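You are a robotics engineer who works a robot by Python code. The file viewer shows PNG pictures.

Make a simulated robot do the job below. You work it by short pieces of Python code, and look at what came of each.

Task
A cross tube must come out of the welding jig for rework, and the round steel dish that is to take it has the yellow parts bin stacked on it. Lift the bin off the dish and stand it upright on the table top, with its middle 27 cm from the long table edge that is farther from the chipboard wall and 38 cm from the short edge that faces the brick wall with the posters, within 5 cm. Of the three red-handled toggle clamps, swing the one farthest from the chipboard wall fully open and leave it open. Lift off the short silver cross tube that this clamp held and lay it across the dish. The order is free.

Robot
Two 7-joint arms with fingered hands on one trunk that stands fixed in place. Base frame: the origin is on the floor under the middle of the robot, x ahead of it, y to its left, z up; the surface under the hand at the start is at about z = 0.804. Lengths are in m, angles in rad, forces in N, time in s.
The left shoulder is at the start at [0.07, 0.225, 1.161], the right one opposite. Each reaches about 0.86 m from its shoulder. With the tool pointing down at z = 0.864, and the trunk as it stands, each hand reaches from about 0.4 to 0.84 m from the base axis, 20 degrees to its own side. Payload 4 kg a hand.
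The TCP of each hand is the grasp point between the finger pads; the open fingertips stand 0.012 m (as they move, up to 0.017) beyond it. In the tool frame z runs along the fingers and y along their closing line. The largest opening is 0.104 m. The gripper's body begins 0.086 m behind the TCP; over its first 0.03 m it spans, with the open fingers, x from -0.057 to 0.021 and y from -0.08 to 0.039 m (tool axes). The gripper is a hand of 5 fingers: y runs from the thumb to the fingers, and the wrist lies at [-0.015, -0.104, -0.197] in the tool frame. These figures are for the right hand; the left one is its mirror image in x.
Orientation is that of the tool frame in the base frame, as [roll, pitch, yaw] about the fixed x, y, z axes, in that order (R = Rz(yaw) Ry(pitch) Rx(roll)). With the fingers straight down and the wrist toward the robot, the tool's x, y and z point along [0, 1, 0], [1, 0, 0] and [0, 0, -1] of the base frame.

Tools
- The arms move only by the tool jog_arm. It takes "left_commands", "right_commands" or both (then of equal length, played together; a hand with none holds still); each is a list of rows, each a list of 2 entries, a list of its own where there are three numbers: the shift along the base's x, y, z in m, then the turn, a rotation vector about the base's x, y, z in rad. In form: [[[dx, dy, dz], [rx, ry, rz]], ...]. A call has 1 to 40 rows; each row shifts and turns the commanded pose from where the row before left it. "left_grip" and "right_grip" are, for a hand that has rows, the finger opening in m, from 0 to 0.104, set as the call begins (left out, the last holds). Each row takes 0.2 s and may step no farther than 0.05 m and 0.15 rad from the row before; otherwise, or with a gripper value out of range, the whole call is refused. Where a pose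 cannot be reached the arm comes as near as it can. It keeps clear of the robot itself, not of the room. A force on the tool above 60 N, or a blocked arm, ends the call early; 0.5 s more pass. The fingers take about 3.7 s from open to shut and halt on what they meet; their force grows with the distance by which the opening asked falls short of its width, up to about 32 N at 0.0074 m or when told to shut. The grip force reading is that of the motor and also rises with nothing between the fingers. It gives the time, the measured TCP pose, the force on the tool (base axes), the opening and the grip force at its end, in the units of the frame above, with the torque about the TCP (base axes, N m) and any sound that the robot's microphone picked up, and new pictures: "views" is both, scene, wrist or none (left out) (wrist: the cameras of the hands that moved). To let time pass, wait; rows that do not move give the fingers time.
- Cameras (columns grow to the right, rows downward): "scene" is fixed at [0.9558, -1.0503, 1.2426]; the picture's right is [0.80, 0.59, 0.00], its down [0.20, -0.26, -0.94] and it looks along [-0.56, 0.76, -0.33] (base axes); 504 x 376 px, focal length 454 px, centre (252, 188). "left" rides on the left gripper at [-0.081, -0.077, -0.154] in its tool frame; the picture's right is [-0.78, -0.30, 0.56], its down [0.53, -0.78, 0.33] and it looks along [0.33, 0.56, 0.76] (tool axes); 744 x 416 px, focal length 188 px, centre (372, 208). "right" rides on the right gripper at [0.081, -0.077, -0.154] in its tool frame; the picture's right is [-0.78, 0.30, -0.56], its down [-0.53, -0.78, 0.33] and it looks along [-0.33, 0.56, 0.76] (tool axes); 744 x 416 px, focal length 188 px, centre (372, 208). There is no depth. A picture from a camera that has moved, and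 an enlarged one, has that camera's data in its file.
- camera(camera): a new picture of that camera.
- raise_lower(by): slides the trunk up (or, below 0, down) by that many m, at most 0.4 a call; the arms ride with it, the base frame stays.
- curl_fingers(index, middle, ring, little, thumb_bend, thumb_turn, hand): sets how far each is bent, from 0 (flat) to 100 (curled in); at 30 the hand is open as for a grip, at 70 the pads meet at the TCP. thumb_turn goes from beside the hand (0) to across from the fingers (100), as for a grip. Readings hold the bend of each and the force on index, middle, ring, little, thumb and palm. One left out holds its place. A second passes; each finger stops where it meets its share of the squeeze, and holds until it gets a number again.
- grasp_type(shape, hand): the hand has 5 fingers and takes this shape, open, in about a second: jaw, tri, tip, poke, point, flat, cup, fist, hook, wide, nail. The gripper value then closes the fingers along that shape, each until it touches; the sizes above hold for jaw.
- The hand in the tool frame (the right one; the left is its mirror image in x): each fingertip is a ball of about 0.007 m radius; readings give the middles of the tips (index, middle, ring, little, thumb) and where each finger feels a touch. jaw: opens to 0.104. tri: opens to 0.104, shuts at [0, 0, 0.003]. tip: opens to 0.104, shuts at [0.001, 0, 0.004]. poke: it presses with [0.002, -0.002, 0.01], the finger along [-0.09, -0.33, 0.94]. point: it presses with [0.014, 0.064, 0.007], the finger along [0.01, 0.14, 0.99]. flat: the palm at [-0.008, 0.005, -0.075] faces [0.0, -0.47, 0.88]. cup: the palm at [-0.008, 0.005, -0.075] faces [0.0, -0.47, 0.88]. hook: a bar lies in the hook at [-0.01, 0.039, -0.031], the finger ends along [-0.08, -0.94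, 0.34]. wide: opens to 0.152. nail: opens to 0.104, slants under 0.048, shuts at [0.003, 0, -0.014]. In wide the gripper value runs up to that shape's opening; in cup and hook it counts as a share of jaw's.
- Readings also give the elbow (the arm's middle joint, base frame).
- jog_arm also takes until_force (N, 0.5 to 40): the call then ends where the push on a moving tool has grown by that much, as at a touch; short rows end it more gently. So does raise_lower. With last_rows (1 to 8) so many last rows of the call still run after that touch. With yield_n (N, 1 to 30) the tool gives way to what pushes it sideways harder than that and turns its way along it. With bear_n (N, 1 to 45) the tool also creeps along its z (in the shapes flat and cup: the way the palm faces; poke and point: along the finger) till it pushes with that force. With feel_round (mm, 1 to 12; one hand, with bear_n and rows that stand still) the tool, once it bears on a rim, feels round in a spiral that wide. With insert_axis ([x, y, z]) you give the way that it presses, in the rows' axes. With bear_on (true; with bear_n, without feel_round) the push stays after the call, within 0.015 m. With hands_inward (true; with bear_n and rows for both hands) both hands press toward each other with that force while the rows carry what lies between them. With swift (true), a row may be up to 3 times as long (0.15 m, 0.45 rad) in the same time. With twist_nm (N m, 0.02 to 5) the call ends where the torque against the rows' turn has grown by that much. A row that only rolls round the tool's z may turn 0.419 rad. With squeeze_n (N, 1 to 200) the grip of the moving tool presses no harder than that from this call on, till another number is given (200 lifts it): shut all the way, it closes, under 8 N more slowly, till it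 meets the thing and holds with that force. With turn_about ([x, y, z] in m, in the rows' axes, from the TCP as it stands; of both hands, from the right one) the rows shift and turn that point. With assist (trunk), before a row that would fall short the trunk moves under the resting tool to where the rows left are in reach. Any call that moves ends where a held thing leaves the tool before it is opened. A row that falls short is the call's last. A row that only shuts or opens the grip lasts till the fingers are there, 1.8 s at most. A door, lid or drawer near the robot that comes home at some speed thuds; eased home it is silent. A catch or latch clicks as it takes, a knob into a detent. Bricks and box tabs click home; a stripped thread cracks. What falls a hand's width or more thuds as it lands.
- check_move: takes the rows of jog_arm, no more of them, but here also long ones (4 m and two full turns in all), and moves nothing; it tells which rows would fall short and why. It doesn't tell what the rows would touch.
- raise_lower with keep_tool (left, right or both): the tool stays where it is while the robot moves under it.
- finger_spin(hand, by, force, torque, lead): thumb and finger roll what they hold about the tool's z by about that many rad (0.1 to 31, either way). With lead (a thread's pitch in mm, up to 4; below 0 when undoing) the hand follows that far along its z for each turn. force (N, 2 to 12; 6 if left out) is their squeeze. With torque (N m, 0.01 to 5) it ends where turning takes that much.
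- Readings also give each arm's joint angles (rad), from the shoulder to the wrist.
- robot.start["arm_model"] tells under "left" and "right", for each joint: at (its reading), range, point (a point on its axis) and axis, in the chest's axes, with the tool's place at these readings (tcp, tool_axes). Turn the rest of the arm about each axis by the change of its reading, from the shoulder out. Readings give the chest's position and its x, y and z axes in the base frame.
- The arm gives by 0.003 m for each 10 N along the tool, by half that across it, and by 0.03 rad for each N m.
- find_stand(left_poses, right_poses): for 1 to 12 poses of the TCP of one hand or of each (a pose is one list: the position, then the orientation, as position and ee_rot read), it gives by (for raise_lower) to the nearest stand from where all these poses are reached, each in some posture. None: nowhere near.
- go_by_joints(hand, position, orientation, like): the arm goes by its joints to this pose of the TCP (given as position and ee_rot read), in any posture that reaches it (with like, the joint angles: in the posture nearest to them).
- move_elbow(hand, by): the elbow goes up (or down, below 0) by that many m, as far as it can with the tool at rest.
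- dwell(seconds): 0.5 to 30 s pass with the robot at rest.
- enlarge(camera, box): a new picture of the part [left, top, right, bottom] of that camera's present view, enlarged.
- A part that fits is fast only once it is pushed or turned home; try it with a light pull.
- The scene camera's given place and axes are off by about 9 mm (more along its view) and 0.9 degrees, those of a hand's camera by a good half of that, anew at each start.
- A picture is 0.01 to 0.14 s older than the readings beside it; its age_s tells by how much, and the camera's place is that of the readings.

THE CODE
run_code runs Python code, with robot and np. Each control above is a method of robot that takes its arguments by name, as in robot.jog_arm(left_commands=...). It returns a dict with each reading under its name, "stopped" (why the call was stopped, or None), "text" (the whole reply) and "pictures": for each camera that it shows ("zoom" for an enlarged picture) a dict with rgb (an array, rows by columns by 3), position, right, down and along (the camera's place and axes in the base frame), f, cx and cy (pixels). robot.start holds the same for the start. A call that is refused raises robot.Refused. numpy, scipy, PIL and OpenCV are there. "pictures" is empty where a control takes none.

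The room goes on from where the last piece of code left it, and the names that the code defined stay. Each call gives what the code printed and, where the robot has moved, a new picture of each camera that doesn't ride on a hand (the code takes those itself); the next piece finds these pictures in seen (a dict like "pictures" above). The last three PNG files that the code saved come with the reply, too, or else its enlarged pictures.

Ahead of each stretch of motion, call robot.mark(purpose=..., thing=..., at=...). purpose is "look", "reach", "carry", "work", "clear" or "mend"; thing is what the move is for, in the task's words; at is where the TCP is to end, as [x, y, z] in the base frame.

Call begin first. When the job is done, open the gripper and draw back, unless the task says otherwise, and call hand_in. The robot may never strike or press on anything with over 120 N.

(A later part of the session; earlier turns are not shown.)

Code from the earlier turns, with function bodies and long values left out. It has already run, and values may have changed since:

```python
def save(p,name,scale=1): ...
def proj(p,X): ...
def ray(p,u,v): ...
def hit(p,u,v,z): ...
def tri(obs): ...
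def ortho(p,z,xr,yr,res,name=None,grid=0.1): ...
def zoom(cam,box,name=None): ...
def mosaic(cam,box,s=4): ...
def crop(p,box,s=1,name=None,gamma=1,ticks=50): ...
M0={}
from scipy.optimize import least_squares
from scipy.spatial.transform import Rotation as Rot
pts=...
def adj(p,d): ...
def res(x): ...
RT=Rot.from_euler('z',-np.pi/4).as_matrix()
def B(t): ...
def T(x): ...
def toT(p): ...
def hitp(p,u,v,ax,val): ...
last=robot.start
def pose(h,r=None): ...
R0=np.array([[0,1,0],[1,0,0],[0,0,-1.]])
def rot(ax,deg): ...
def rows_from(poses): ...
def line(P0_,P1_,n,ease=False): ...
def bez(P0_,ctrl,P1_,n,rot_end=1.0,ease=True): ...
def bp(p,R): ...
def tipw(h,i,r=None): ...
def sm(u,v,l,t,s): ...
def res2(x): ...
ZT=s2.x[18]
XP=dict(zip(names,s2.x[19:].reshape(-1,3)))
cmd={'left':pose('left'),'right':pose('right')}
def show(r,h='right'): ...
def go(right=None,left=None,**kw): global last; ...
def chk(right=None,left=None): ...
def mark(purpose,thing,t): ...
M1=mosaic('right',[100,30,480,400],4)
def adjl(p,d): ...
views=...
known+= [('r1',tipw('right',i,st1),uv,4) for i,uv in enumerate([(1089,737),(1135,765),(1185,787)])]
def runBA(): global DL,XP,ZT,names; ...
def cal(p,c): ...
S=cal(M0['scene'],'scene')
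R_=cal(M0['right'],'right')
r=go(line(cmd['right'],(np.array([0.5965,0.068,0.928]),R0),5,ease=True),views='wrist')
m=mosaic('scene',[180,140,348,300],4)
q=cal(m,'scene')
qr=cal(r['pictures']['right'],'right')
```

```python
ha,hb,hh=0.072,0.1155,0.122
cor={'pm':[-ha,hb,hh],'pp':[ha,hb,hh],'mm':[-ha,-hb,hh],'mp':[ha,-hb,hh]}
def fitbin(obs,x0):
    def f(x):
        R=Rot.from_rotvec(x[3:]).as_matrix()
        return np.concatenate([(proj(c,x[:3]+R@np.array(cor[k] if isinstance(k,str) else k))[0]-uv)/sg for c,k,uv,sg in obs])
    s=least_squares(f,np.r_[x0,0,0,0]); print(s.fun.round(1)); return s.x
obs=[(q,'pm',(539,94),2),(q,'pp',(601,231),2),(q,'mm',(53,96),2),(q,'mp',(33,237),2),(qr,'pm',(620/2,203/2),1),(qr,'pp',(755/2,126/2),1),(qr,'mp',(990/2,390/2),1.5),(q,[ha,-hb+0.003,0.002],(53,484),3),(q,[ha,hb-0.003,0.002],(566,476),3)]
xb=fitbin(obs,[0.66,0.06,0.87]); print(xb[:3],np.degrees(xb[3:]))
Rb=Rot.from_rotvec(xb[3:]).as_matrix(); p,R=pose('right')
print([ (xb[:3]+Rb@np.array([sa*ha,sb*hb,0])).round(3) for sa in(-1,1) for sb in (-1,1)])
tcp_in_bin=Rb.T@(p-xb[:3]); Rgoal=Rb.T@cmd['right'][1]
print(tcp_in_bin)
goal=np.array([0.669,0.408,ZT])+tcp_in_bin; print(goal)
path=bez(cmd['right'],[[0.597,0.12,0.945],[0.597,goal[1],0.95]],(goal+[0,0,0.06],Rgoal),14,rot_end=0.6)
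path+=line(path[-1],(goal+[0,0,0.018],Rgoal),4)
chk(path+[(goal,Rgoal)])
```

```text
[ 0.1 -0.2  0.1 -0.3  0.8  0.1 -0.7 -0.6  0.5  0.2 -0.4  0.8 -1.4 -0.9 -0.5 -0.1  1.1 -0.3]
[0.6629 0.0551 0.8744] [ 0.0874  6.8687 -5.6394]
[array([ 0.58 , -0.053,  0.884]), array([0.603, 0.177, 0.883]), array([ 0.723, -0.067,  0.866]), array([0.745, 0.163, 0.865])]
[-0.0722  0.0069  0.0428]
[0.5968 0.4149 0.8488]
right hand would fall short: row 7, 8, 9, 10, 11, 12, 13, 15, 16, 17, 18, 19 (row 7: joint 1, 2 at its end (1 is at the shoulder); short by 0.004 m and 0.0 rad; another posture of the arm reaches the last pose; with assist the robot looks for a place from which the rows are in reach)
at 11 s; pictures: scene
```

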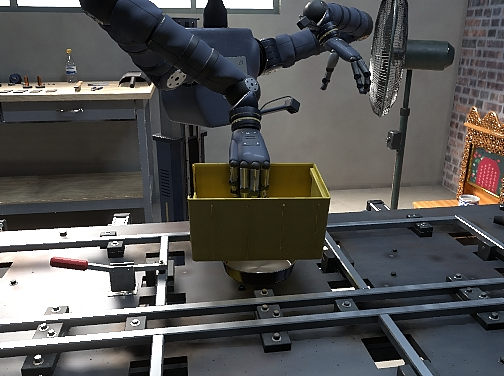

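```python
AM=robot.start['arm_model']
def fk(h,qv,chest=None):
    m=AM[h]; R=np.eye(3); t=np.zeros(3); P=[]
    for i in range(7):
        pt=np.array(m['point'][i]); P.append(R@pt+t)
        Ri=Rot.from_rotvec(np.array(m['axis'][i])*(qv[i]-m['at'][i])).as_matrix()
        t=t+R@(pt-Ri@pt); R=R@Ri
    c=np.array(last['chest position']) if chest is None else np.array([0,0,chest])
    return T(R@np.array(m['tcp'])+t+c), RT.T@R@np.array(m['tool_axes']).T, [T(x+c) for x in P]
q0=np.array(last['right_joint angles']); print(fk('right',q0)[:2],pose('right'))
def ik(h,P,q0,chest=None,marg=0.03):
    rg=np.array(AM[h]['range']); lo=rg[:,0]+marg; hi=rg[:,1]-marg
    def f(qv):
        p,R,_=fk(h,qv,chest)
        return np.r_[(p-P[0]),0.2*Rot.from_matrix(R@P[1].T).as_rotvec(),0.001*(qv-q0)]
    s=least_squares(f,np.clip(q0,lo+1e-4,hi-1e-4),bounds=(lo,hi))
    return s.x,np.linalg.norm(s.fun[:6])
full=path+[(goal,Rgoal),(goal+[0,0,0.11],Rgoal)]
for ch in [1.16,1.10,1.05,1.0,0.95]:
    qq=q0; e=[]
    for P in full[1::2]+[full[-2]]:
        qq,er=ik('right',P,qq,ch); e.append(round(er,3))
    print(ch,e,qq.round(2),fk('right',qq,ch)[2][3])
for st in [[1.5,0.5,-1.5,1.2,-1.5,1.3,-1.4],[1.5,0.5,-1.5,1.2,1.5,-1.3,1.4]]:
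    print(ik('right',full[-2],np.array(st)), ik('right',cmd['right'],np.array(st)))
```

```text
(array([0.5971, 0.0691, 0.9277]), array([[ 0.0017,  1.    , -0.0047],
       [ 1.    , -0.0017, -0.0012],
       [-0.0012, -0.0047, -1.    ]])) (array([0.5974, 0.0687, 0.9255]), array([[ 0.0004,  1.    , -0.0066],
       [ 1.    , -0.0004, -0.001 ],
       [-0.001 , -0.0066, -1.    ]]))
1.16 [np.float64(0.0), np.float64(0.0), np.float64(0.0), np.float64(0.037), np.float64(0.084), np.float64(0.113), np.float64(0.123), np.float64(0.131), np.float64(0.14), np.float64(0.107), np.float64(0.148)] [-1.12  2.54  0.72  1.74  0.95 -0.76  2.1 ] [ 0.5158 -0.0525  1.2677]
1.1 [np.float64(0.0), np.float64(0.0), np.float64(0.0), np.float64(0.021), np.float64(0.069), np.float64(0.096), np.float64(0.105), np.float64(0.11), np.float64(0.117), np.float64(0.095), np.float64(0.123)] [-1.12  2.54  0.83  1.71  1.02 -0.87  2.  ] [ 0.515  -0.0514  1.2096]
1.05 [np.float64(0.0), np.float64(0.0), np.float64(0.0), np.float64(0.014), np.float64(0.061), np.float64(0.087), np.float64(0.095), np.float64(0.098), np.float64(0.103), np.float64(0.089), np.float64(0.107)] [-1.12  2.54  0.94  1.68  1.07 -0.97  1.91] [ 0.5142 -0.0507  1.1614]
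1.0 [np.float64(0.0), np.float64(0.0), np.float64(0.0), np.float64(0.012), np.float64(0.058), np.float64(0.083), np.float64(0.089), np.float64(0.091), np.float64(0.094), np.float64(0.088), np.float64(0.096)] [-1.12  2.54  1.05  1.65  1.11 -1.08  1.82] [ 0.5133 -0.0501  1.1134]
0.95 [np.float64(0.0), np.float64(0.0), np.float64(0.0), np.float64(0.015), np.float64(0.059), np.float64(0.083), np.float64(0.088), np.float64(0.088), np.float64(0.089), np.float64(0.091), np.float64(0.09)] [-1.12  2.54  1.17  1.62  1.13 -1.18  1.74] [ 0.5124 -0.0498  1.0655]
(array([ 1.5292,  0.1652, -1.9662,  1.0241, -2.1959,  1.2832, -1.3522]), np.float64(4.657083639823701e-06)) (array([ 1.5192,  1.3056, -1.6375,  2.1922, -2.2911,  1.5645, -1.4347]), np.float64(1.0833243382733176e-05))
(array([ 1.4812,  0.1819, -1.865 ,  1.0236,  0.8635, -1.325 ,  1.755 ]), np.float64(5.737006203389231e-06)) (array([ 1.4812,  1.3058, -1.5951,  2.192 ,  0.8457, -1.5725,  1.7   ]), np.float64(1.1152805888234706e-05))
at 11 s; pictures: none, as the robot has not moved
```

```python
p,R=pose('right')
bin_t=np.array([R.T@(xb[:3]+Rb@np.array([sa*ha,sb*hb,z])-p) for sa in(-1,1) for sb in(-1,1) for z in (0,hh)]); up_t=R.T@Rb[:,2]
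def sim(qa,qb,verbose=True):
    out=[]
    for t in np.linspace(0,1,11):
        p,R,P=fk('right',qa*(1-t)+qb*t); c=p+bin_t@R.T
        out.append(np.r_[t,p,np.degrees(Rot.from_matrix(R@Rgoal.T).as_rotvec()),c[:,2].min(),P[3]])
    out=np.array(out)
    if verbose: print(out.round(3))
    return out
for Pe in [(goal+[0,0,0.10],Rgoal),(np.array([0.597,0.2,0.98]),Rgoal),(np.array([0.597,0.1,0.98]),Rgoal)]:
    best=[]
    for q1 in np.arange(0.3,2.2,0.2):
        qb,er=ik('right',Pe,np.array([q1,0.5,-0.3-q1*1.0,1.2,0.9,-1.3,1.75]))
        o=sim(q0,qb,False); best.append((np.linalg.norm(o[:,4:6],axis=1).max(),er,qb))
        print(round(q1,1),qb.round(2),round(er,4),'tilt',best[-1][0].round(1),'minz',o[:,7].min().round(3),'elbow',o[-1,8:].round(2))
    b=min([x for x in best if x[1]<1e-3],key=lambda x:x[0]); print(b); sim(q0,b[2])
```

```text
0.3 [ 1.26  0.18 -1.07  1.12  0.32 -1.69  1.35] 0.0 tilt 20.6 minz 0.687 elbow [0.46 0.08 1.07]
0.5 [ 1.31  0.2  -1.17  1.12  0.41 -1.67  1.4 ] 0.0 tilt 22.5 minz 0.68 elbow [0.47 0.08 1.08]
0.7 [ 1.36  0.22 -1.28  1.12  0.51 -1.64  1.46] 0.0 tilt 24.7 minz 0.67 elbow [0.47 0.08 1.1 ]
0.9 [ 1.43  0.23 -1.4   1.12  0.62 -1.61  1.51] 0.0 tilt 27.3 minz 0.659 elbow [0.48 0.08 1.12]
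1.1 [ 1.49  0.24 -1.52  1.12  0.72 -1.57  1.56] 0.0 tilt 30.1 minz 0.648 elbow [0.48 0.08 1.14]
1.3 [ 1.56  0.24 -1.65  1.12  0.83 -1.52  1.61] 0.0 tilt 33.1 minz 0.637 elbow [0.48 0.08 1.16]
1.5 [ 1.63  0.23 -1.78  1.12  0.94 -1.46  1.66] 0.0 tilt 36.3 minz 0.625 elbow [0.48 0.08 1.18]
1.7 [ 1.69  0.21 -1.9   1.12  1.04 -1.4   1.7 ] 0.0 tilt 39.6 minz 0.614 elbow [0.47 0.08 1.19]
1.9 [ 1.76  0.19 -2.02  1.12  1.14 -1.34  1.73] 0.0 tilt 42.9 minz 0.604 elbow [0.47 0.09 1.21]
2.1 [ 1.81  0.16 -2.14  1.12  1.23 -1.28  1.76] 0.0 tilt 46.1 minz 0.594 elbow [0.46 0.09 1.23]
(np.float64(20.621981716518857), np.float64(6.8797985889315915e-06), array([ 1.2581,  0.1756, -1.0721,  1.1174,  0.3186, -1.6923,  1.3453]))
[[  0.      0.597   0.069   0.928   0.013   7.136  -5.742   0.868   0.493  -0.201   1.302]
 [  0.1     0.671   0.011   0.952   5.068   2.253 -16.952   0.892   0.478  -0.266   1.272]
 [  0.2     0.715  -0.045   0.947   8.994   0.985 -26.715   0.88    0.464  -0.31    1.223]
 [  0.3     0.737  -0.079   0.914  11.734   2.906 -34.      0.836   0.456  -0.329   1.161]
 [  0.4     0.742  -0.076   0.866  13.233   7.046 -37.909   0.778   0.456  -0.319   1.096]
 [  0.5     0.736  -0.034   0.819  13.464  11.987 -37.927   0.723   0.462  -0.283   1.039]
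 [  0.6     0.723   0.042   0.789  12.464  16.095 -34.114   0.689   0.473  -0.225   0.999]
 [  0.7     0.702   0.138   0.787  10.355  17.833 -27.144   0.687   0.483  -0.15    0.981]
 [  0.8     0.674   0.24    0.814   7.357  16.047 -18.182   0.722   0.488  -0.068   0.989]
 [  0.9     0.639   0.335   0.87    3.777  10.122  -8.652   0.796   0.481   0.013   1.02 ]
 [  1.      0.597   0.415   0.949   0.002   0.      0.001   0.906   0.46    0.085   1.069]]
0.3 [ 1.    0.75 -0.83  1.97  0.45 -1.97  1.33] 0.0 tilt 7.6 minz 0.843 elbow [ 0.51 -0.11  1.04]
0.5 [ 1.08  0.8  -0.94  1.97  0.52 -1.94  1.4 ] 0.0 tilt 9.1 minz 0.837 elbow [ 0.52 -0.11  1.06]
0.7 [ 1.17  0.84 -1.06  1.97  0.6  -1.89  1.47] 0.0 tilt 10.9 minz 0.83 elbow [ 0.53 -0.12  1.08]
0.9 [ 1.29  0.87 -1.21  1.97  0.67 -1.84  1.55] 0.0 tilt 13.1 minz 0.82 elbow [ 0.53 -0.12  1.1 ]
1.1 [ 1.43  0.9  -1.38  1.97  0.75 -1.78  1.62] 0.0 tilt 15.7 minz 0.808 elbow [ 0.54 -0.13  1.13]
1.3 [ 1.58  0.91 -1.58  1.97  0.82 -1.7   1.7 ] 0.0 tilt 18.8 minz 0.792 elbow [ 0.54 -0.13  1.16]
1.5 [ 1.74  0.9  -1.78  1.97  0.89 -1.62  1.77] 0.0 tilt 22.6 minz 0.774 elbow [ 0.54 -0.13  1.19]
1.7 [ 1.91  0.86 -1.98  1.97  0.96 -1.53  1.84] 0.0 tilt 26.9 minz 0.755 elbow [ 0.53 -0.12  1.23]
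1.9 [ 2.05  0.81 -2.17  1.97  1.03 -1.43  1.9 ] 0.0 tilt 31.6 minz 0.735 elbow [ 0.52 -0.12  1.26]
2.1 [ 2.18  0.74 -2.34  1.97  1.09 -1.33  1.96] 0.0 tilt 36.4 minz 0.717 elbow [ 0.51 -0.11  1.29]
(np.float64(7.613898102968884), np.float64(6.66132996386561e-06), array([ 1.0014,  0.7514, -0.832 ,  1.9732,  0.4534, -1.9699,  1.3302]))
[[  0.      0.597   0.069   0.928   0.013   7.136  -5.742   0.868   0.493  -0.201   1.302]
 [  0.1     0.638   0.023   0.95    1.089   2.838 -12.001   0.899   0.48   -0.252   1.286]
 [  0.2     0.661  -0.016   0.957   2.032   0.783 -17.416   0.909   0.467  -0.291   1.256]
 [  0.3     0.672  -0.043   0.952   2.855   0.609 -21.463   0.902   0.459  -0.318   1.216]
 [  0.4     0.675  -0.051   0.939   3.529   1.782 -23.723   0.884   0.456  -0.329   1.171]
 [  0.5     0.671  -0.04    0.923   3.987   3.641 -23.944   0.864   0.458  -0.323   1.126]
 [  0.6     0.664  -0.011   0.911   4.139   5.464 -22.082   0.848   0.466  -0.302   1.084]
 [  0.7     0.654   0.034   0.908   3.886   6.548 -18.311   0.843   0.478  -0.266   1.052]
 [  0.8     0.64    0.087   0.919   3.143   6.279 -13.007   0.855   0.492  -0.22    1.031]
 [  0.9     0.621   0.144   0.943   1.852   4.193  -6.696   0.887   0.505  -0.165   1.026]
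 [  1.      0.597   0.2     0.98    0.001   0.001   0.      0.937   0.515  -0.106   1.036]]
0.3 [ 0.77  1.04 -0.61  2.22  0.58 -1.91  1.33] 0.0 tilt 7.1 minz 0.868 elbow [ 0.5  -0.21  1.05]
0.5 [ 0.86  1.1  -0.73  2.22  0.63 -1.87  1.39] 0.0 tilt 7.1 minz 0.868 elbow [ 0.51 -0.22  1.07]
0.7 [ 0.99  1.15 -0.89  2.22  0.68 -1.82  1.46] 0.0 tilt 7.1 minz 0.868 elbow [ 0.51 -0.23  1.09]
0.9 [ 1.15  1.19 -1.08  2.22  0.73 -1.77  1.52] 0.0 tilt 7.1 minz 0.868 elbow [ 0.51 -0.23  1.11]
1.1 [ 1.33  1.22 -1.29  2.22  0.77 -1.72  1.58] 0.0 tilt 8.8 minz 0.866 elbow [ 0.51 -0.23  1.14]
1.3 [ 1.53  1.23 -1.51  2.22  0.81 -1.67  1.63] 0.0 tilt 11.0 minz 0.853 elbow [ 0.51 -0.23  1.16]
1.5 [ 1.73  1.23 -1.74  2.22  0.84 -1.61  1.67] 0.0 tilt 13.6 minz 0.839 elbow [ 0.51 -0.23  1.18]
1.7 [ 1.93  1.21 -1.97  2.22  0.88 -1.56  1.72] 0.0 tilt 16.8 minz 0.82 elbow [ 0.51 -0.23  1.2 ]
1.9 [ 2.14  1.16 -2.22  2.22  0.91 -1.48  1.78] 0.0 tilt 21.0 minz 0.797 elbow [ 0.51 -0.23  1.23]
2.1 [ 2.34  1.08 -2.46  2.22  0.96 -1.38  1.86] 0.0 tilt 26.6 minz 0.769 elbow [ 0.5  -0.22  1.27]
(np.float64(7.1355599426321055), np.float64(6.6514999237764705e-06), array([ 0.7699,  1.0435, -0.6094,  2.2205,  0.5778, -1.9099,  1.3279]))
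[[  0.      0.597   0.069   0.928   0.013   7.136  -5.742   0.868   0.493  -0.201   1.302]
 [  0.1     0.625   0.032   0.948   0.05    3.501  -9.608   0.897   0.481  -0.243   1.291]
 [  0.2     0.641   0.      0.96    0.136   1.349 -12.943   0.914   0.47   -0.278   1.271]
 [  0.3     0.649  -0.023   0.963   0.297   0.449 -15.446   0.919   0.462  -0.305   1.243]
 [  0.4     0.65   -0.036   0.961   0.525   0.496 -16.87    0.916   0.456  -0.322   1.209]
 [  0.5     0.647  -0.036   0.955   0.784   1.131 -17.046   0.909   0.455  -0.329   1.173]
 [  0.6     0.642  -0.025   0.949   1.014   1.963 -15.901   0.901   0.458  -0.325   1.137]
 [  0.7     0.634  -0.004   0.947   1.138   2.601 -13.46    0.897   0.465  -0.31    1.104]
 [  0.8     0.624   0.026   0.951   1.068   2.683  -9.847   0.9     0.476  -0.285   1.076]
 [  0.9     0.612   0.062   0.961   0.715   1.897  -5.269   0.913   0.488  -0.252   1.056]
 [  1.      0.597   0.1     0.98    0.001   0.001   0.      0.937   0.501  -0.212   1.046]]
at 11 s; pictures: none, as the robot has not moved
```

```python
Pe=(np.array([0.60,0.16,1.02]),Rgoal)
qb,er=ik('right',Pe,np.array([0.7,0.5,-1.0,1.2,0.9,-1.3,1.75]),marg=0.06); print(qb,er); sim(q0,qb)
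qq=qb
for P in bez(Pe,[[0.597,goal[1],1.0]],(goal,Rgoal),6):
    qq,er=ik('right',P,qq); print(P[0],qq.round(2),round(er,4),fk('right',qq)[2][3])
```

```text
[ 1.1998  0.9442 -0.9715  2.0637  0.6922 -1.9405  1.4212] 5.4475595431251555e-06
[[  0.      0.597   0.069   0.928   0.013   7.136  -5.742   0.868   0.493  -0.201   1.302]
 [  0.1     0.634   0.024   0.953   1.021   3.176 -12.321   0.902   0.477  -0.25    1.292]
 [  0.2     0.654  -0.015   0.965   2.149   1.484 -17.899   0.915   0.464  -0.289   1.269]
 [  0.3     0.662  -0.04    0.965   3.312   1.638 -21.951   0.912   0.455  -0.316   1.236]
 [  0.4     0.663  -0.048   0.958   4.38    3.054 -24.081   0.898   0.452  -0.33    1.197]
 [  0.5     0.659  -0.039   0.948   5.194   5.033 -24.08    0.883   0.456  -0.328   1.157]
 [  0.6     0.652  -0.013   0.942   5.578   6.83  -21.964   0.873   0.466  -0.313   1.122]
 [  0.7     0.643   0.025   0.945   5.364   7.74  -17.979   0.873   0.481  -0.284   1.095]
 [  0.8     0.631   0.07    0.958   4.415   7.163 -12.574   0.89    0.499  -0.246   1.081]
 [  0.9     0.617   0.116   0.984   2.638   4.665  -6.351   0.925   0.516  -0.201   1.081]
 [  1.      0.6     0.16    1.02    0.      0.001   0.      0.977   0.53   -0.152   1.096]]
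[0.5993 0.2177 1.0133] [ 1.25  0.77 -1.04  1.91  0.62 -1.94  1.43] 0.0 [ 0.5314 -0.0947  1.0908]
[0.5985 0.2887 0.9966] [ 1.28  0.58 -1.11  1.68  0.54 -1.89  1.43] 0.0 [ 0.521  -0.03    1.0872]
[0.5977 0.3512 0.9672] [ 1.29  0.4  -1.17  1.44  0.48 -1.79  1.44] 0.0 [0.5008 0.0235 1.0816]
[0.5972 0.3925 0.9269] [ 1.27  0.28 -1.21  1.23  0.43 -1.67  1.45] 0.0 [0.479  0.0584 1.071 ]
[0.5969 0.4112 0.8833] [ 1.23  0.21 -1.24  1.09  0.39 -1.57  1.47] 0.0 [0.4626 0.0748 1.0563]
[0.5968 0.4149 0.8488] [ 1.19  0.18 -1.26  1.02  0.36 -1.5   1.5 ] 0.0 [0.4536 0.0789 1.043 ]
at 11 s; pictures: none, as the robot has not moved
```

```python
Pm=(np.array([0.597,0.068,0.975]),Rgoal)
qm,er=ik('right',Pm,q0)
Pe=(np.array([0.60,0.16,1.01]),Rgoal)
qb,er=ik('right',Pe,np.array([0.75,0.5,-1.05,1.2,0.9,-1.3,1.75]),marg=0.08); print(qb,er); o=sim(qm,qb)
pth=line(cmd['right'],Pm,4,ease=True)
if o[:,7].min()>0.885 and chk(pth):
    r=go(pth)
    b_=bp(*Pe)
    try:
        r=robot.go_by_joints(hand='right',position=b_[:3],orientation=b_[3:],like=[float(v) for v in qb]); last=r; cmd['right']=Pe; show(r)
    except robot.Refused as e: print('refused',e)
```

```text
[ 1.2054  0.959  -1.0144  2.0677  0.693  -1.9106  1.4486] 5.412366506009381e-06
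[[  0.      0.597   0.068   0.975  -0.      0.     -0.      0.932   0.476  -0.226   1.316]
 [  0.1     0.629   0.027   0.992   1.356  -2.547  -7.202   0.946   0.464  -0.269   1.298]
 [  0.2     0.647  -0.008   0.997   2.779  -3.158 -13.185   0.947   0.454  -0.302   1.269]
 [  0.3     0.656  -0.029   0.991   4.147  -2.235 -17.553   0.939   0.45   -0.324   1.233]
 [  0.4     0.657  -0.035   0.979   5.312  -0.296 -20.022   0.925   0.45   -0.332   1.194]
 [  0.5     0.655  -0.025   0.967   6.112   2.055 -20.466   0.905   0.457  -0.328   1.157]
 [  0.6     0.649  -0.001   0.958   6.387   4.185 -18.937   0.891   0.468  -0.31    1.124]
 [  0.7     0.64    0.034   0.956   5.997   5.493 -15.671   0.888   0.484  -0.282   1.099]
 [  0.8     0.629   0.076   0.964   4.834   5.465 -11.065   0.898   0.5    -0.245   1.086]
 [  0.9     0.616   0.119   0.982   2.838   3.712  -5.642   0.925   0.517  -0.202   1.085]
 [  1.      0.6     0.16    1.01    0.      0.001  -0.      0.967   0.53   -0.156   1.098]]
every row is in reach
t 12.0 stopped None | posT [0.5974 0.0701 0.9757] rotT(vs R0) [-0.5 -6.7  5.8]
 F [ 1.1 -0.6 -3. ] Tq [-0.    0.24 -0.04] w 0.0 gf 32.3 ff [19.0, 3.8, 1.2, 2.1, 28.5, 2.3] bend [69.0, 71.0, 71.0, 71.0, 72.0, 100.0]
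 q [-0.511, 2.166, 0.283, 2.278, 0.963, -1.19, 1.957] elbowT [ 0.4801 -0.2236  1.3176] {'right_touch': [[0.0061, 0.0022, 0.0042], [-0.0104, 0.0011, 0.002], [-0.0268, 0.0, -0.0021], [-0.0422, -0.0015, -0.0132], [-0.001, -0.001, 0.0023]], "right joints allow a turn about the tool's z of": [1.571, -1.047]}
refused it found no way there; nothing moved
at 12 s; pictures: scene
```

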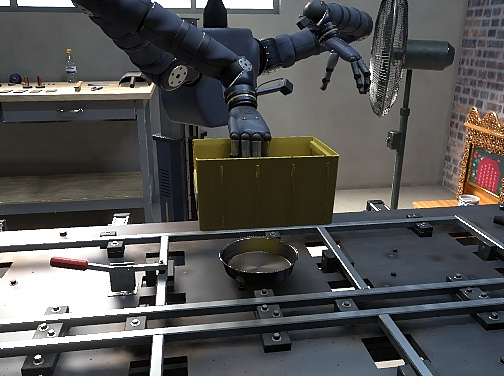

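```python
qm=np.array(last['right_joint angles'])
done=False
for pe,q1 in [([0.60,0.14,0.985],0.7),([0.60,0.11,0.98],0.8),([0.597,0.08,0.975],0.9)]:
    Pe=(np.array(pe),Rgoal)
    qb,er=ik('right',Pe,np.array([q1,0.5,-0.3-q1,1.2,0.9,-1.3,1.75]),marg=0.12); o=sim(qm,qb,False); print(pe,qb,er,o[:,7].min())
    if o[:,7].min()<0.885: continue
    b_=bp(*Pe)
    try:
        r=robot.go_by_joints(hand='right',position=b_[:3],orientation=b_[3:],like=[float(v) for v in qb]); last=r; cmd['right']=Pe; show(r); done=True; break
    except robot.Refused as e: print('refused',e)
```

```text
[0.6, 0.14, 0.985] [ 1.0832  1.02   -0.9595  2.1292  0.652  -1.8716  1.4557] 5.668095020613384e-06 0.8877733256674305
refused it found no way there; nothing moved
[0.6, 0.11, 0.98] [ 1.0876  1.1438 -1.      2.1974  0.6995 -1.8019  1.4903] 5.9090661543079606e-06 0.8963825853655791
t 15.8 stopped None | posT [0.6003 0.1108 0.9793] rotT(vs R0) [-0.4 -6.8  5.6]
 F [ 0.2 -0.4 -3.8] Tq [0.014 0.24  0.03 ] w 0.0 gf 32.5 ff [19.2, 3.2, 1.9, 2.2, 29.4, 2.8] bend [69.0, 71.0, 71.0, 71.0, 72.0, 100.0]
 q [1.051, 1.129, -0.956, 2.19, 0.682, -1.813, 1.47] elbowT [ 0.5148 -0.215   1.0935] {'right_touch': [[0.0056, 0.0014, 0.0044], [-0.01, 0.0011, 0.0012], [-0.0257, 0.0002, -0.0017], [-0.0413, -0.0007, -0.0119], [-0.0004, -0.0012, 0.003]]}
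at 16 s; pictures: scene
```

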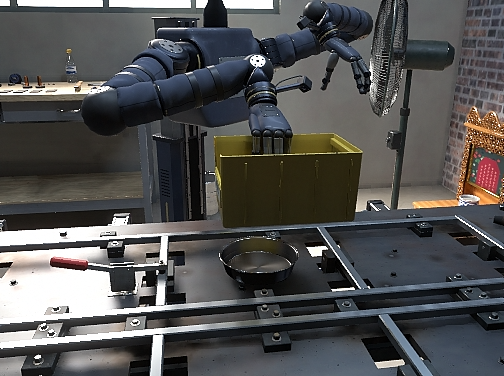

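```python
path=bez(cmd['right'],[[0.597,0.33,0.97],[0.597,goal[1],0.965],[0.597,goal[1],0.93]],(goal+[0,0,0.016],Rgoal),16)
for P in path: print(P[0].round(3),end=' ')
if chk(path+[(goal,Rgoal)]):
    r=go(path,views='wrist')
    qr=cal(r['pictures']['right'],'right'); save(qr,'a.png',2)
    m=mosaic('scene',[320,170,504,310],4); save(m,'b.png'); q=cal(m,'scene')
    m=mosaic('left',[400,0,640,170],4); save(m,'c.png'); ql=cal(m,'left')
```

```text
[0.6   0.141 0.979] [0.599 0.178 0.977] [0.599 0.218 0.975] [0.598 0.257 0.972] [0.598 0.294 0.969] [0.598 0.326 0.964] [0.597 0.353 0.959] [0.597 0.375 0.952] [0.597 0.39  0.944] [0.597 0.401 0.934] [0.597 0.408 0.923] [0.597 0.412 0.91 ] [0.597 0.414 0.898] [0.597 0.415 0.885] [0.597 0.415 0.874] [0.597 0.415 0.865] every row is in reach
t 20.0 stopped None | posT [0.5973 0.4143 0.863 ] rotT(vs R0) [ 0.1 -6.9  5.7]
 F [-0.6 -0.1 -3.2] Tq [-0.014  0.226  0.02 ] w 0.0 gf 32.1 ff [19.5, 2.9, 3.2, 1.3, 29.9, 2.9] bend [69.0, 71.0, 71.0, 71.0, 71.0, 100.0]
 q [1.19, 0.187, -1.227, 1.051, 0.351, -1.536, 1.477] elbowT [0.4592 0.0781 1.0483] {'right_touch': [[0.0065, 0.0029, 0.0042], [-0.01, 0.0014, 0.0018], [-0.0258, -0.0011, -0.0021], [-0.0419, -0.0009, -0.0129], [-0.0007, -0.0012, 0.0026]], "right joints allow a turn about the tool's z of": [0.698, -2.094]}
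at 20 s; pictures: scene, a.png, b.png, c.png
```

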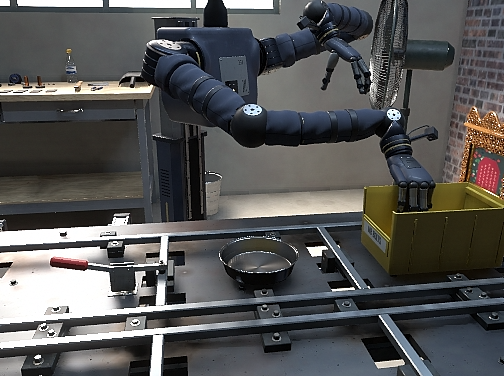

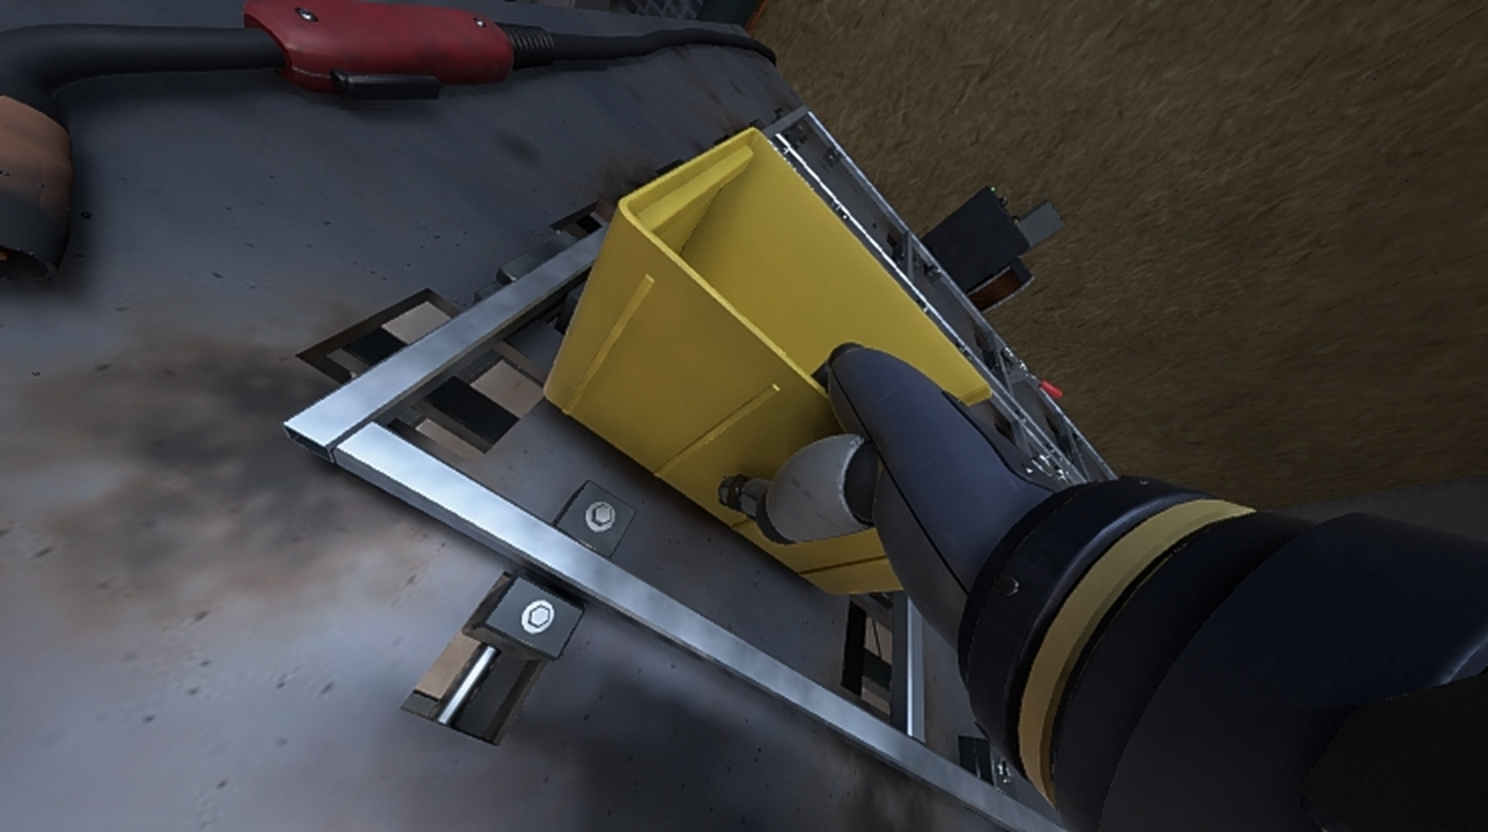

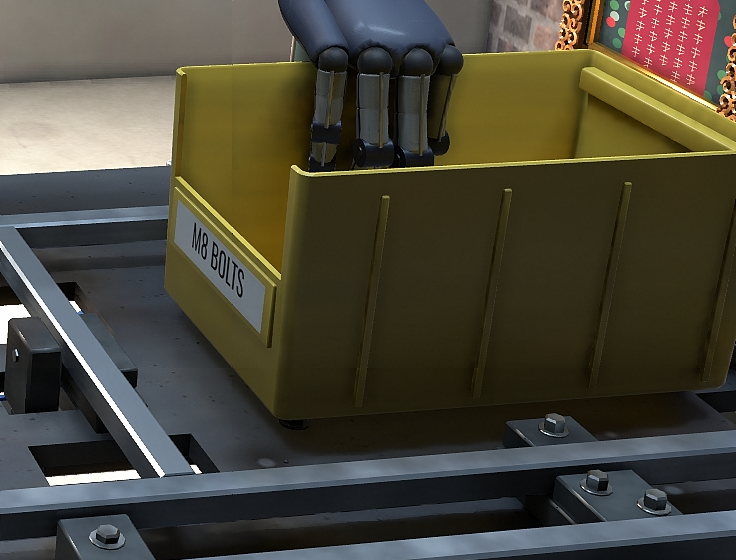

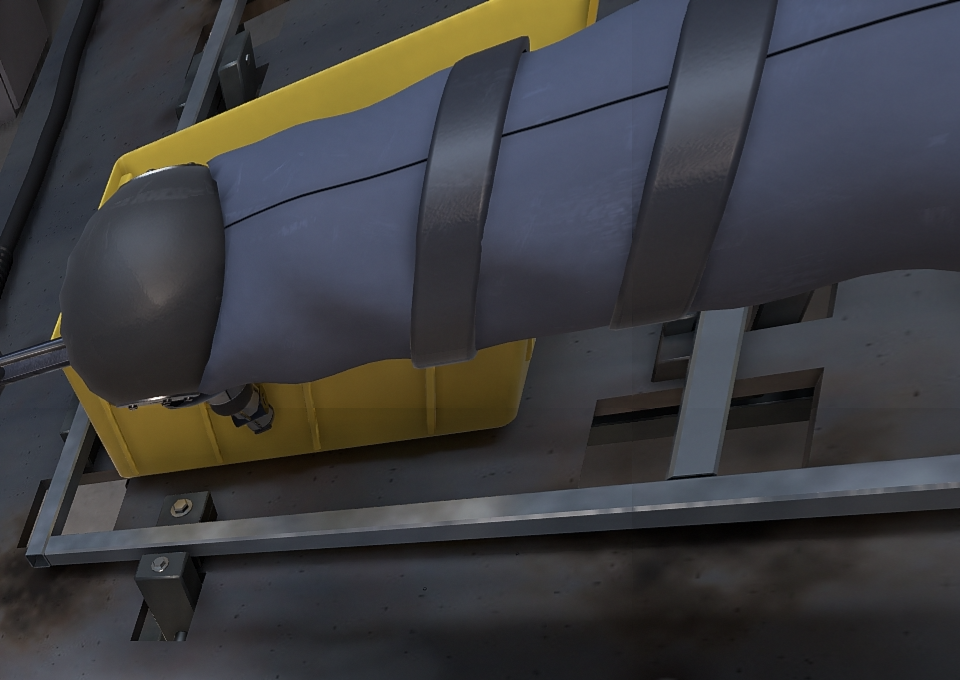

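```python
obs=[(q,'pm',(590,50),2),(q,'mm',(178,69),2),(q,'mp',(294,172),2),(qr,'pm',(621/2,203/2),1),(qr,'pp',(755/2,128/2),1),(qr,'mp',(990/2,391/2),1.5),(ql,'pp',(119,158),3)]
xb=fitbin(obs,[0.67,0.41,0.82]); print(xb[:3],np.degrees(xb[3:]))
r=go(line(cmd['right'],(goal+[0,0,-0.005],Rgoal),11),until_force=2.5)
```

```text
[ 1.7 -1.6 -1.3 -0.3  2.   0.  -0.8  1.   1.3  0.7 -0.4  1.2  1.3 -0.5]
[0.6667 0.4063 0.8215] [ 0.5213 -0.3853 -0.5289]
t 22.5 stopped stopped in row 10 (right hand): the force on the tool changed by as much as was asked; the commanded pose now lies on the row's line, as far along as the tool got | posT [0.597  0.4139 0.8517] rotT(vs R0) [ 0.2 -6.9  5.6]
 F [ 0.6  0.6 -3.2] Tq [0.021 0.233 0.01 ] w 0.0 gf 31.8 ff [19.6, 2.8, 2.8, 1.8, 29.9, 3.0] bend [69.0, 71.0, 71.0, 71.0, 71.0, 100.0]
 q [1.171, 0.182, -1.229, 1.037, 0.339, -1.515, 1.485] elbowT [0.4552 0.0753 1.0419] {'right_touch': [[0.0063, 0.0013, 0.0039], [-0.0102, 0.0006, 0.0026], [-0.0261, -0.0004, -0.0018], [-0.0424, -0.0023, -0.0133], [-0.0006, -0.0014, 0.0028]], "right joints allow a turn about the tool's z of": [0.524, -2.094], 'stopped in row 10 (right hand)': "the force on the tool changed by as much as was asked; the commanded pose now lies on the row's line, as far along as the tool got"}
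at 22 s; pictures: scene
```

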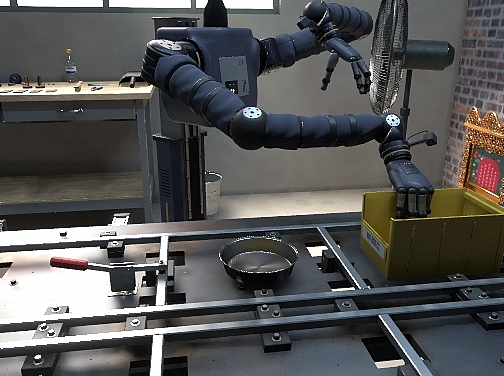

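```python
P=(cmd['right'][0]+[0,0,-0.004],cmd['right'][1])
r=go(line(cmd['right'],P,2))
```

```text
t 23.2 stopped None | posT [0.5976 0.4151 0.8514] rotT(vs R0) [ 0.2 -7.   5.7]
 F [-0.6 -2.2  4.3] Tq [-0.     0.255  0.02 ] w 0.0 gf 31.8 ff [20.2, 3.0, 3.2, 1.4, 30.8, 3.7] bend [69.0, 71.0, 71.0, 71.0, 71.0, 100.0]
 q [1.169, 0.178, -1.23, 1.028, 0.333, -1.508, 1.487] elbowT [0.4509 0.0775 1.0409] {'right_touch': [[0.006, 0.0023, 0.0044], [-0.01, 0.001, 0.0027], [-0.0268, -0.0011, -0.002], [-0.0417, -0.0004, -0.0123], [-0.0017, -0.0008, 0.0028]], "right joints allow a turn about the tool's z of": [0.524, -2.094]}
at 23 s; pictures: scene
```

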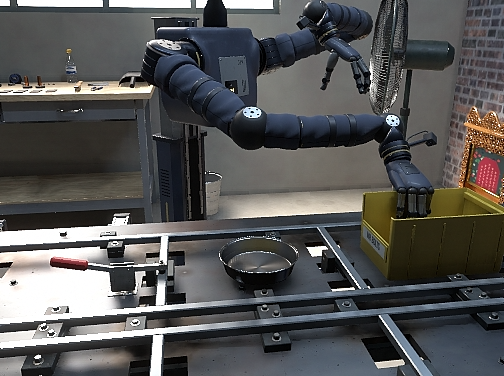

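```python
m=mosaic('scene',[40,225,200,315],6); SC=cal(m,'scene')
he=tri([(S,201,445),(R_,1191,1313)])[0]; hs=tri([(S,352,463),(R_,1150,1220)])[0]; print(he,hs,T(XP['spindle']))
print('base plate',hit(SC,407,428,ZT+0.002),hit(SC,582,417,ZT+0.002),hit(SC,590,352,ZT+0.002),'plate foot',hit(SC,428,403,ZT+0.003),hit(SC,572,394,ZT+0.003))
for a_ in (0.703,0.706,0.709): print(a_,hitp(SC,439,283,0,a_),hitp(SC,538,276,0,a_))
for a_ in (0.695,0.697): print('axis',hitp(SC,62,218,0,a_),hitp(SC,288,246,0,a_),hitp(SC,414,264,0,a_),hitp(SC,570,260,0,a_),hitp(SC,700,253,0,a_))
print('R handle',hit(R_,1191,1313,0.872),hit(R_,1150,1220,0.86),hit(R_,1128,1172,0.861),hit(R_,1087,1070,0.855))
AC=0.697; piv=np.array([AC,-0.2015,0.850]); e0=12.0; rg=0.076
def hp(th,t0=25,k=1.0,rg=rg):
    e=np.radians(e0+th); R=rot('x',t0-k*th)@R0
    return (piv+rg*np.array([0,-np.cos(e),np.sin(e)])-R@np.array([0,0,0.002]),R)
up=(cmd['right'][0]+[0,0,0.115],cmd['right'][1])
for t0,k in [(25,1),(30,1),(25,0.7)]:
    G=hp(0,t0); preG=(G[0]-G[1][:,2]*0.05,G[1])
    chk([up,(np.array([0.62,0.2,0.975]),R0),preG,G]+[hp(t,t0,k) for t in range(10,100,10)])
```

```text
[ 0.698  -0.3024  0.8721] [ 0.6996 -0.243   0.8602] [ 0.695  -0.1187  0.8593]
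base plate [ 0.7176 -0.2118  0.808 ] [ 0.7188 -0.1625  0.808 ] [ 0.6824 -0.1632  0.808 ] plate foot [ 0.7065 -0.2074  0.809 ] [ 0.7074 -0.1663  0.809 ]
0.703 [ 0.703  -0.2013  0.8461] [ 0.703  -0.1735  0.8462]
0.706 [ 0.706  -0.2008  0.8478] [ 0.706  -0.173   0.8479]
0.709 [ 0.709  -0.2003  0.8494] [ 0.709  -0.1726  0.8495]
axis [ 0.695  -0.3037  0.8707] [ 0.695  -0.2435  0.8571] [ 0.695  -0.2092  0.8485] [ 0.695  -0.1651  0.8464] [ 0.695  -0.1276  0.8458]
axis [ 0.697  -0.303   0.8717] [ 0.697  -0.2431  0.8581] [ 0.697  -0.2088  0.8496] [ 0.697  -0.1648  0.8475] [ 0.697  -0.1275  0.8469]
R handle [ 0.6979 -0.302   0.872 ] [ 0.7    -0.2437  0.86  ] [ 0.6952 -0.2091  0.861 ] [ 0.6949 -0.1377  0.855 ]
every row is in reach
every row is in reach
every row is in reach
at 23 s; pictures: scene, 144_zoom.png, 145_zoom.png, 146_zoom.png
```

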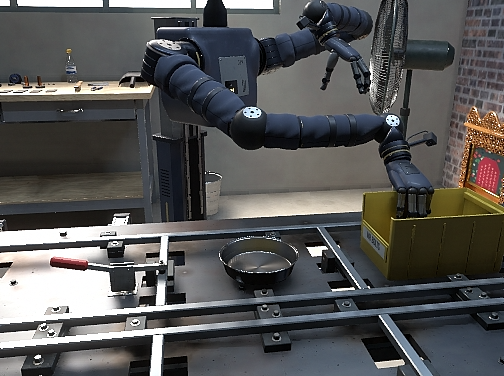

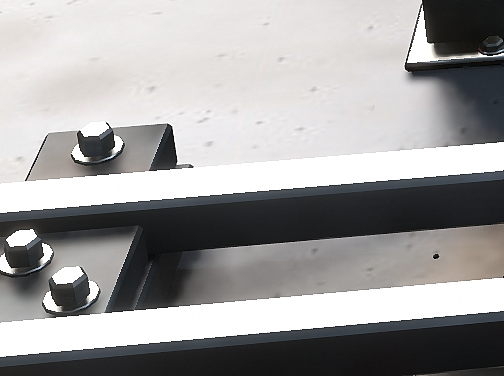

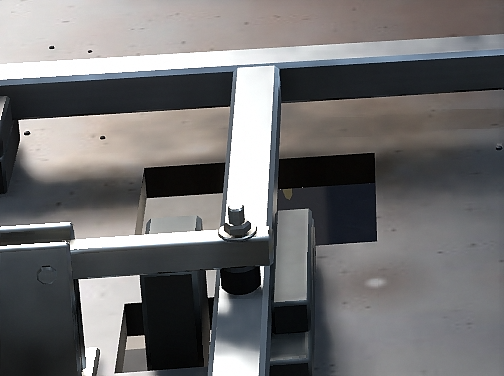

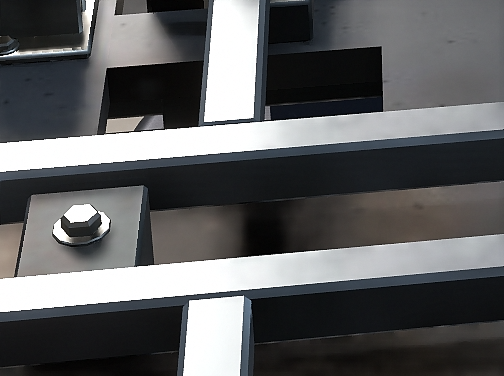

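```python
AC=0.698; piv=np.array([AC,-0.2007,0.848]); e0=13.0
G=hp(0,22); preG=(G[0]-G[1][:,2]*0.045,G[1])
c0=cmd['right']
mark('clear','yellow parts bin',c0[0]+[0,-0.04,0.118])
r=go([c0],right_grip=0.04)
p1=bez(c0,[c0[0]+[0,0,0.06],c0[0]+[0,0,0.11]],(c0[0]+[0,-0.04,0.12],c0[1]),7,ease=False)
p2=bez(p1[-1],[[0.60,0.15,1.0],[0.68,-0.10,1.0],preG[0]-G[1][:,2]*0.08],preG,22,ease=False)
print(max(np.linalg.norm(x[0]) for x in rows_from([c0]+p1+p2)))
if r['right_width']>0.03 and chk(p1+p2):
    mark('reach','red-handled toggle clamp',G[0])
    r=go(p1+p2,right_grip=0.046,views='wrist')
    st2=last
    M2=mosaic('right',[200,130,480,380],4); save(M2,'a.png')
    M2s=mosaic('scene',[0,190,168,315],6); save(M2s,'b.png')
    m=mosaic('left',[400,0,640,170],4); save(m,'c.png'); ql=cal(m,'left')
```

```text
t 25.2 stopped None | posT [0.5976 0.4151 0.8521] rotT(vs R0) [ 0.1 -6.6  5.5]
 F [ 2.1 -0.6  1.1] Tq [ 0.007  0.092 -0.03 ] w 0.0411 gf 0.1 ff [0.0, 0.0, 0.0, 0.0, 0.0, 1.6] bend [54.0, 55.0, 55.0, 55.0, 54.0, 100.0]
 q [1.171, 0.178, -1.225, 1.026, 0.337, -1.508, 1.482] elbowT [0.4509 0.0775 1.0409] {'left_mean force': [-0.18, 0.27, -0.11], 'right_mean force': [0.72, -1.0, 1.54], "right joints allow a turn about the tool's z of": [0.524, -2.094]}
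0.0426515535683392
every row is in reach
t 31.9 stopped None | posT [ 0.6978 -0.2942  0.9075] rotT(vs R0) [21.6  0.   0.2]
 F [ 0.1 -0.7 -0.4] Tq [ 0.021 -0.007 -0.02 ] w 0.0463 gf 0.0 ff [0.0, 0.1, 0.0, 0.1, 0.0, 0.1] bend [52.0, 52.0, 52.0, 53.0, 51.0, 100.0]
 q [1.283, 2.121, -1.721, 1.592, 2.08, -0.483, 0.079] elbowT [ 0.3103 -0.4238  1.2046] {"right joints allow a turn about the tool's z of": [2.793, -1.571]}
at 32 s; pictures: scene, a.png, b.png, c.png
```

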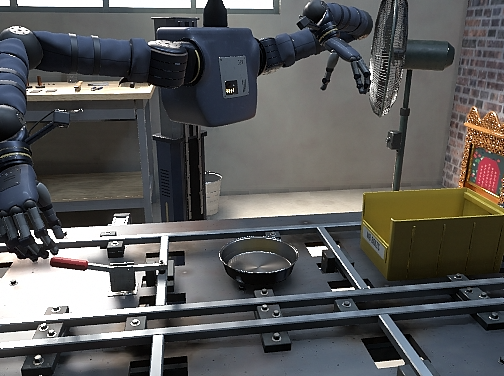

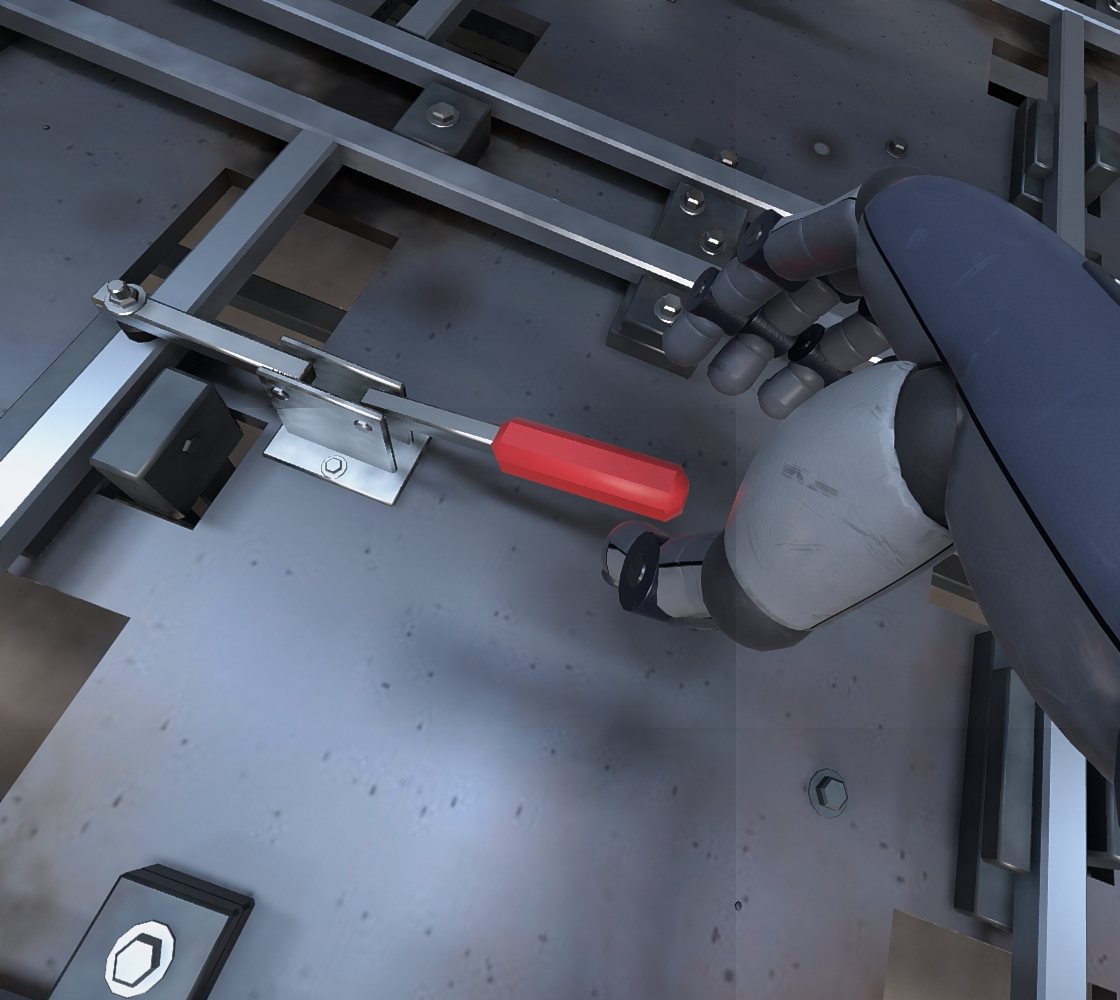

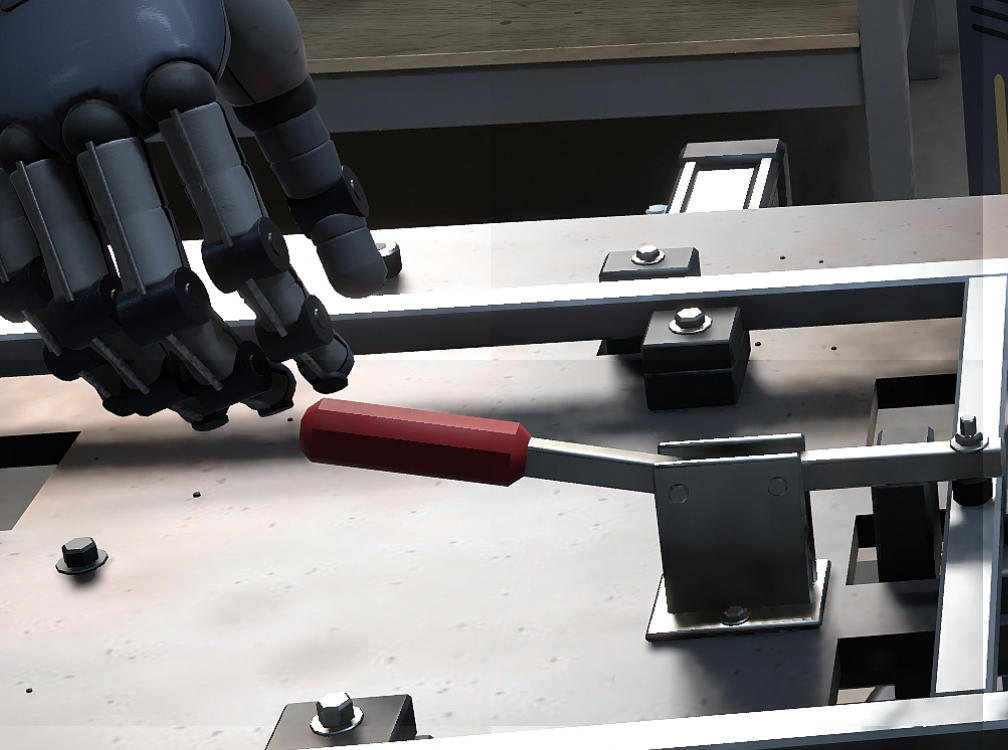

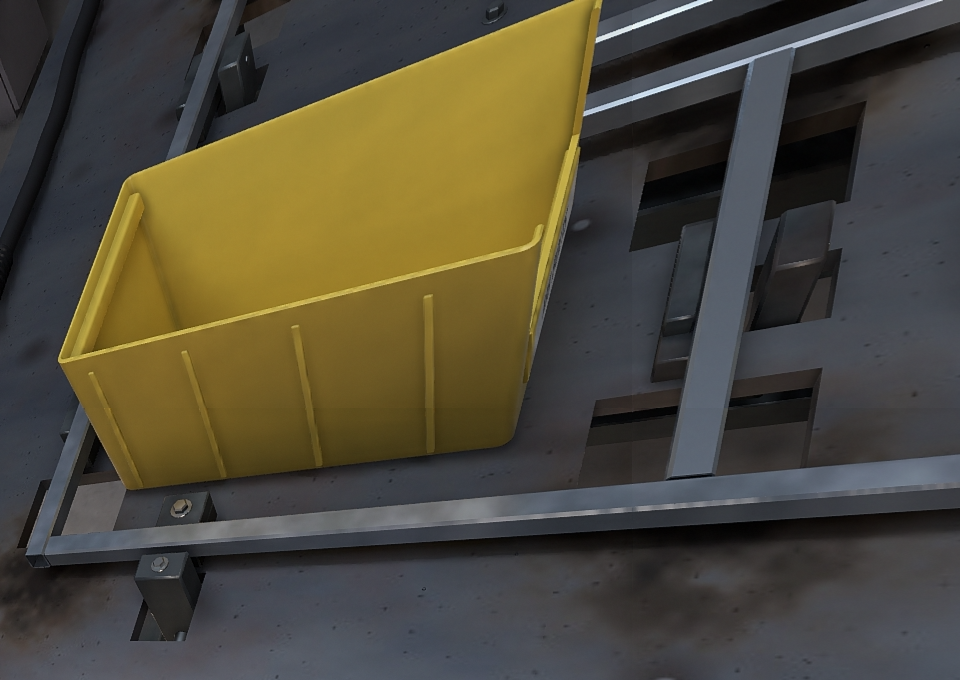

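```python
views['r2']=('right',M2); views['s2']=('scene',M2s)
for n,uv in dict(spindle=(117,288),b1=(135,963),b9=(832,798),b6=(671,305),b7=(714,238),b8=(693,198)).items(): pts[n]['r2']=uv
pts['spot_d1']=dict(r2=(738,906),s2=(196,495))
known+=[('s2',tipw('right',4,st2),(358,268),3)]
runBA()
S=cal(M0['scene'],'scene');R_=cal(M0['right'],'right');R2=cal(M2,'right');S2=cal(M2s,'scene');R1=cal(M1,'right')
print('spindle',T(XP['spindle']))
print('he',tri([(S2,304,427),(R_,1191,1311),(R2,684,495)]))
print('hs',tri([(S2,528,456),(R_,1150,1220),(R2,496,442)]))
print('plate top far',tri([(S2,654,462),(R2,404,384)]),tri([(S2,801,454),(R2,285,336)]))
print('plate top near',tri([(S2,660,443),(R2,383,416)]),tri([(S2,804,434),(R2,257,371)]))
print('pins',hitp(S2,679,493,0,0.705),hitp(R2,364,425,0,0.691),hitp(S2,778,486,0,0.705),hitp(R2,279,393,0,0.691))
print('tube far',tri([(S2,934,697),(R2,336,145)]),tri([(S2,989,693),(R2,303,130)]))
print('tube near',tri([(S,645,345),(R_,868,1148),(R1,1169,1206)]),tri([(S,671,344),(R_,863,1122),(R1,1147,1196)]))
```

```text
57.328410895240864 235 {'scene': array([-0.0023,  0.0044, -0.0134,  0.0025,  0.0046, -0.0026]), 'left': array([ 0.0013, -0.0026, -0.0038,  0.0084,  0.0012,  0.0019]), 'right': array([-0.0008, -0.0001, -0.0097,  0.002 ,  0.0141,  0.0016])} 0.8040229240948651
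spindle [ 0.6977 -0.1193  0.8591]
he (array([ 0.6984, -0.3035,  0.8712]), [0.0007452782473062034, 0.0013152303467868838, 0.0006863634775922265])
hs (array([ 0.6985, -0.2443,  0.8583]), [0.0004421939305253245, 0.001169772512345417, 0.0011821024521004157])
plate top far (array([ 0.7046, -0.2089,  0.8563]), [0.0003078213045903314, 0.00030782130459050186]) (array([ 0.7051, -0.1678,  0.8556]), [0.0006323427747293721, 0.0006323427747293889])
plate top near (array([ 0.6925, -0.2086,  0.856 ]), [5.773880075071287e-05, 5.773880075064059e-05]) (array([ 0.6914, -0.1677,  0.8552]), [7.636721575369802e-05, 7.636721575379896e-05])
pins [ 0.705  -0.2025  0.846 ] [ 0.691  -0.202   0.8457] [ 0.705  -0.1745  0.846 ] [ 0.691  -0.1729  0.8444]
tube far (array([ 0.7994, -0.1267,  0.8319]), [0.00019589022048295592, 0.00019589022048297695]) (array([ 0.8   , -0.1122,  0.8322]), [6.826726996275604e-08, 6.826726993735432e-08])
tube near (array([ 0.5427, -0.1261,  0.8338]), [0.000619117015749254, 0.0004458118205046745, 0.0005973477481700312]) (array([ 0.5435, -0.1118,  0.834 ]), [0.001298375486299239, 0.000979705197386522, 0.0004194501304109525])
at 32 s; pictures: none, as the robot has not moved
```

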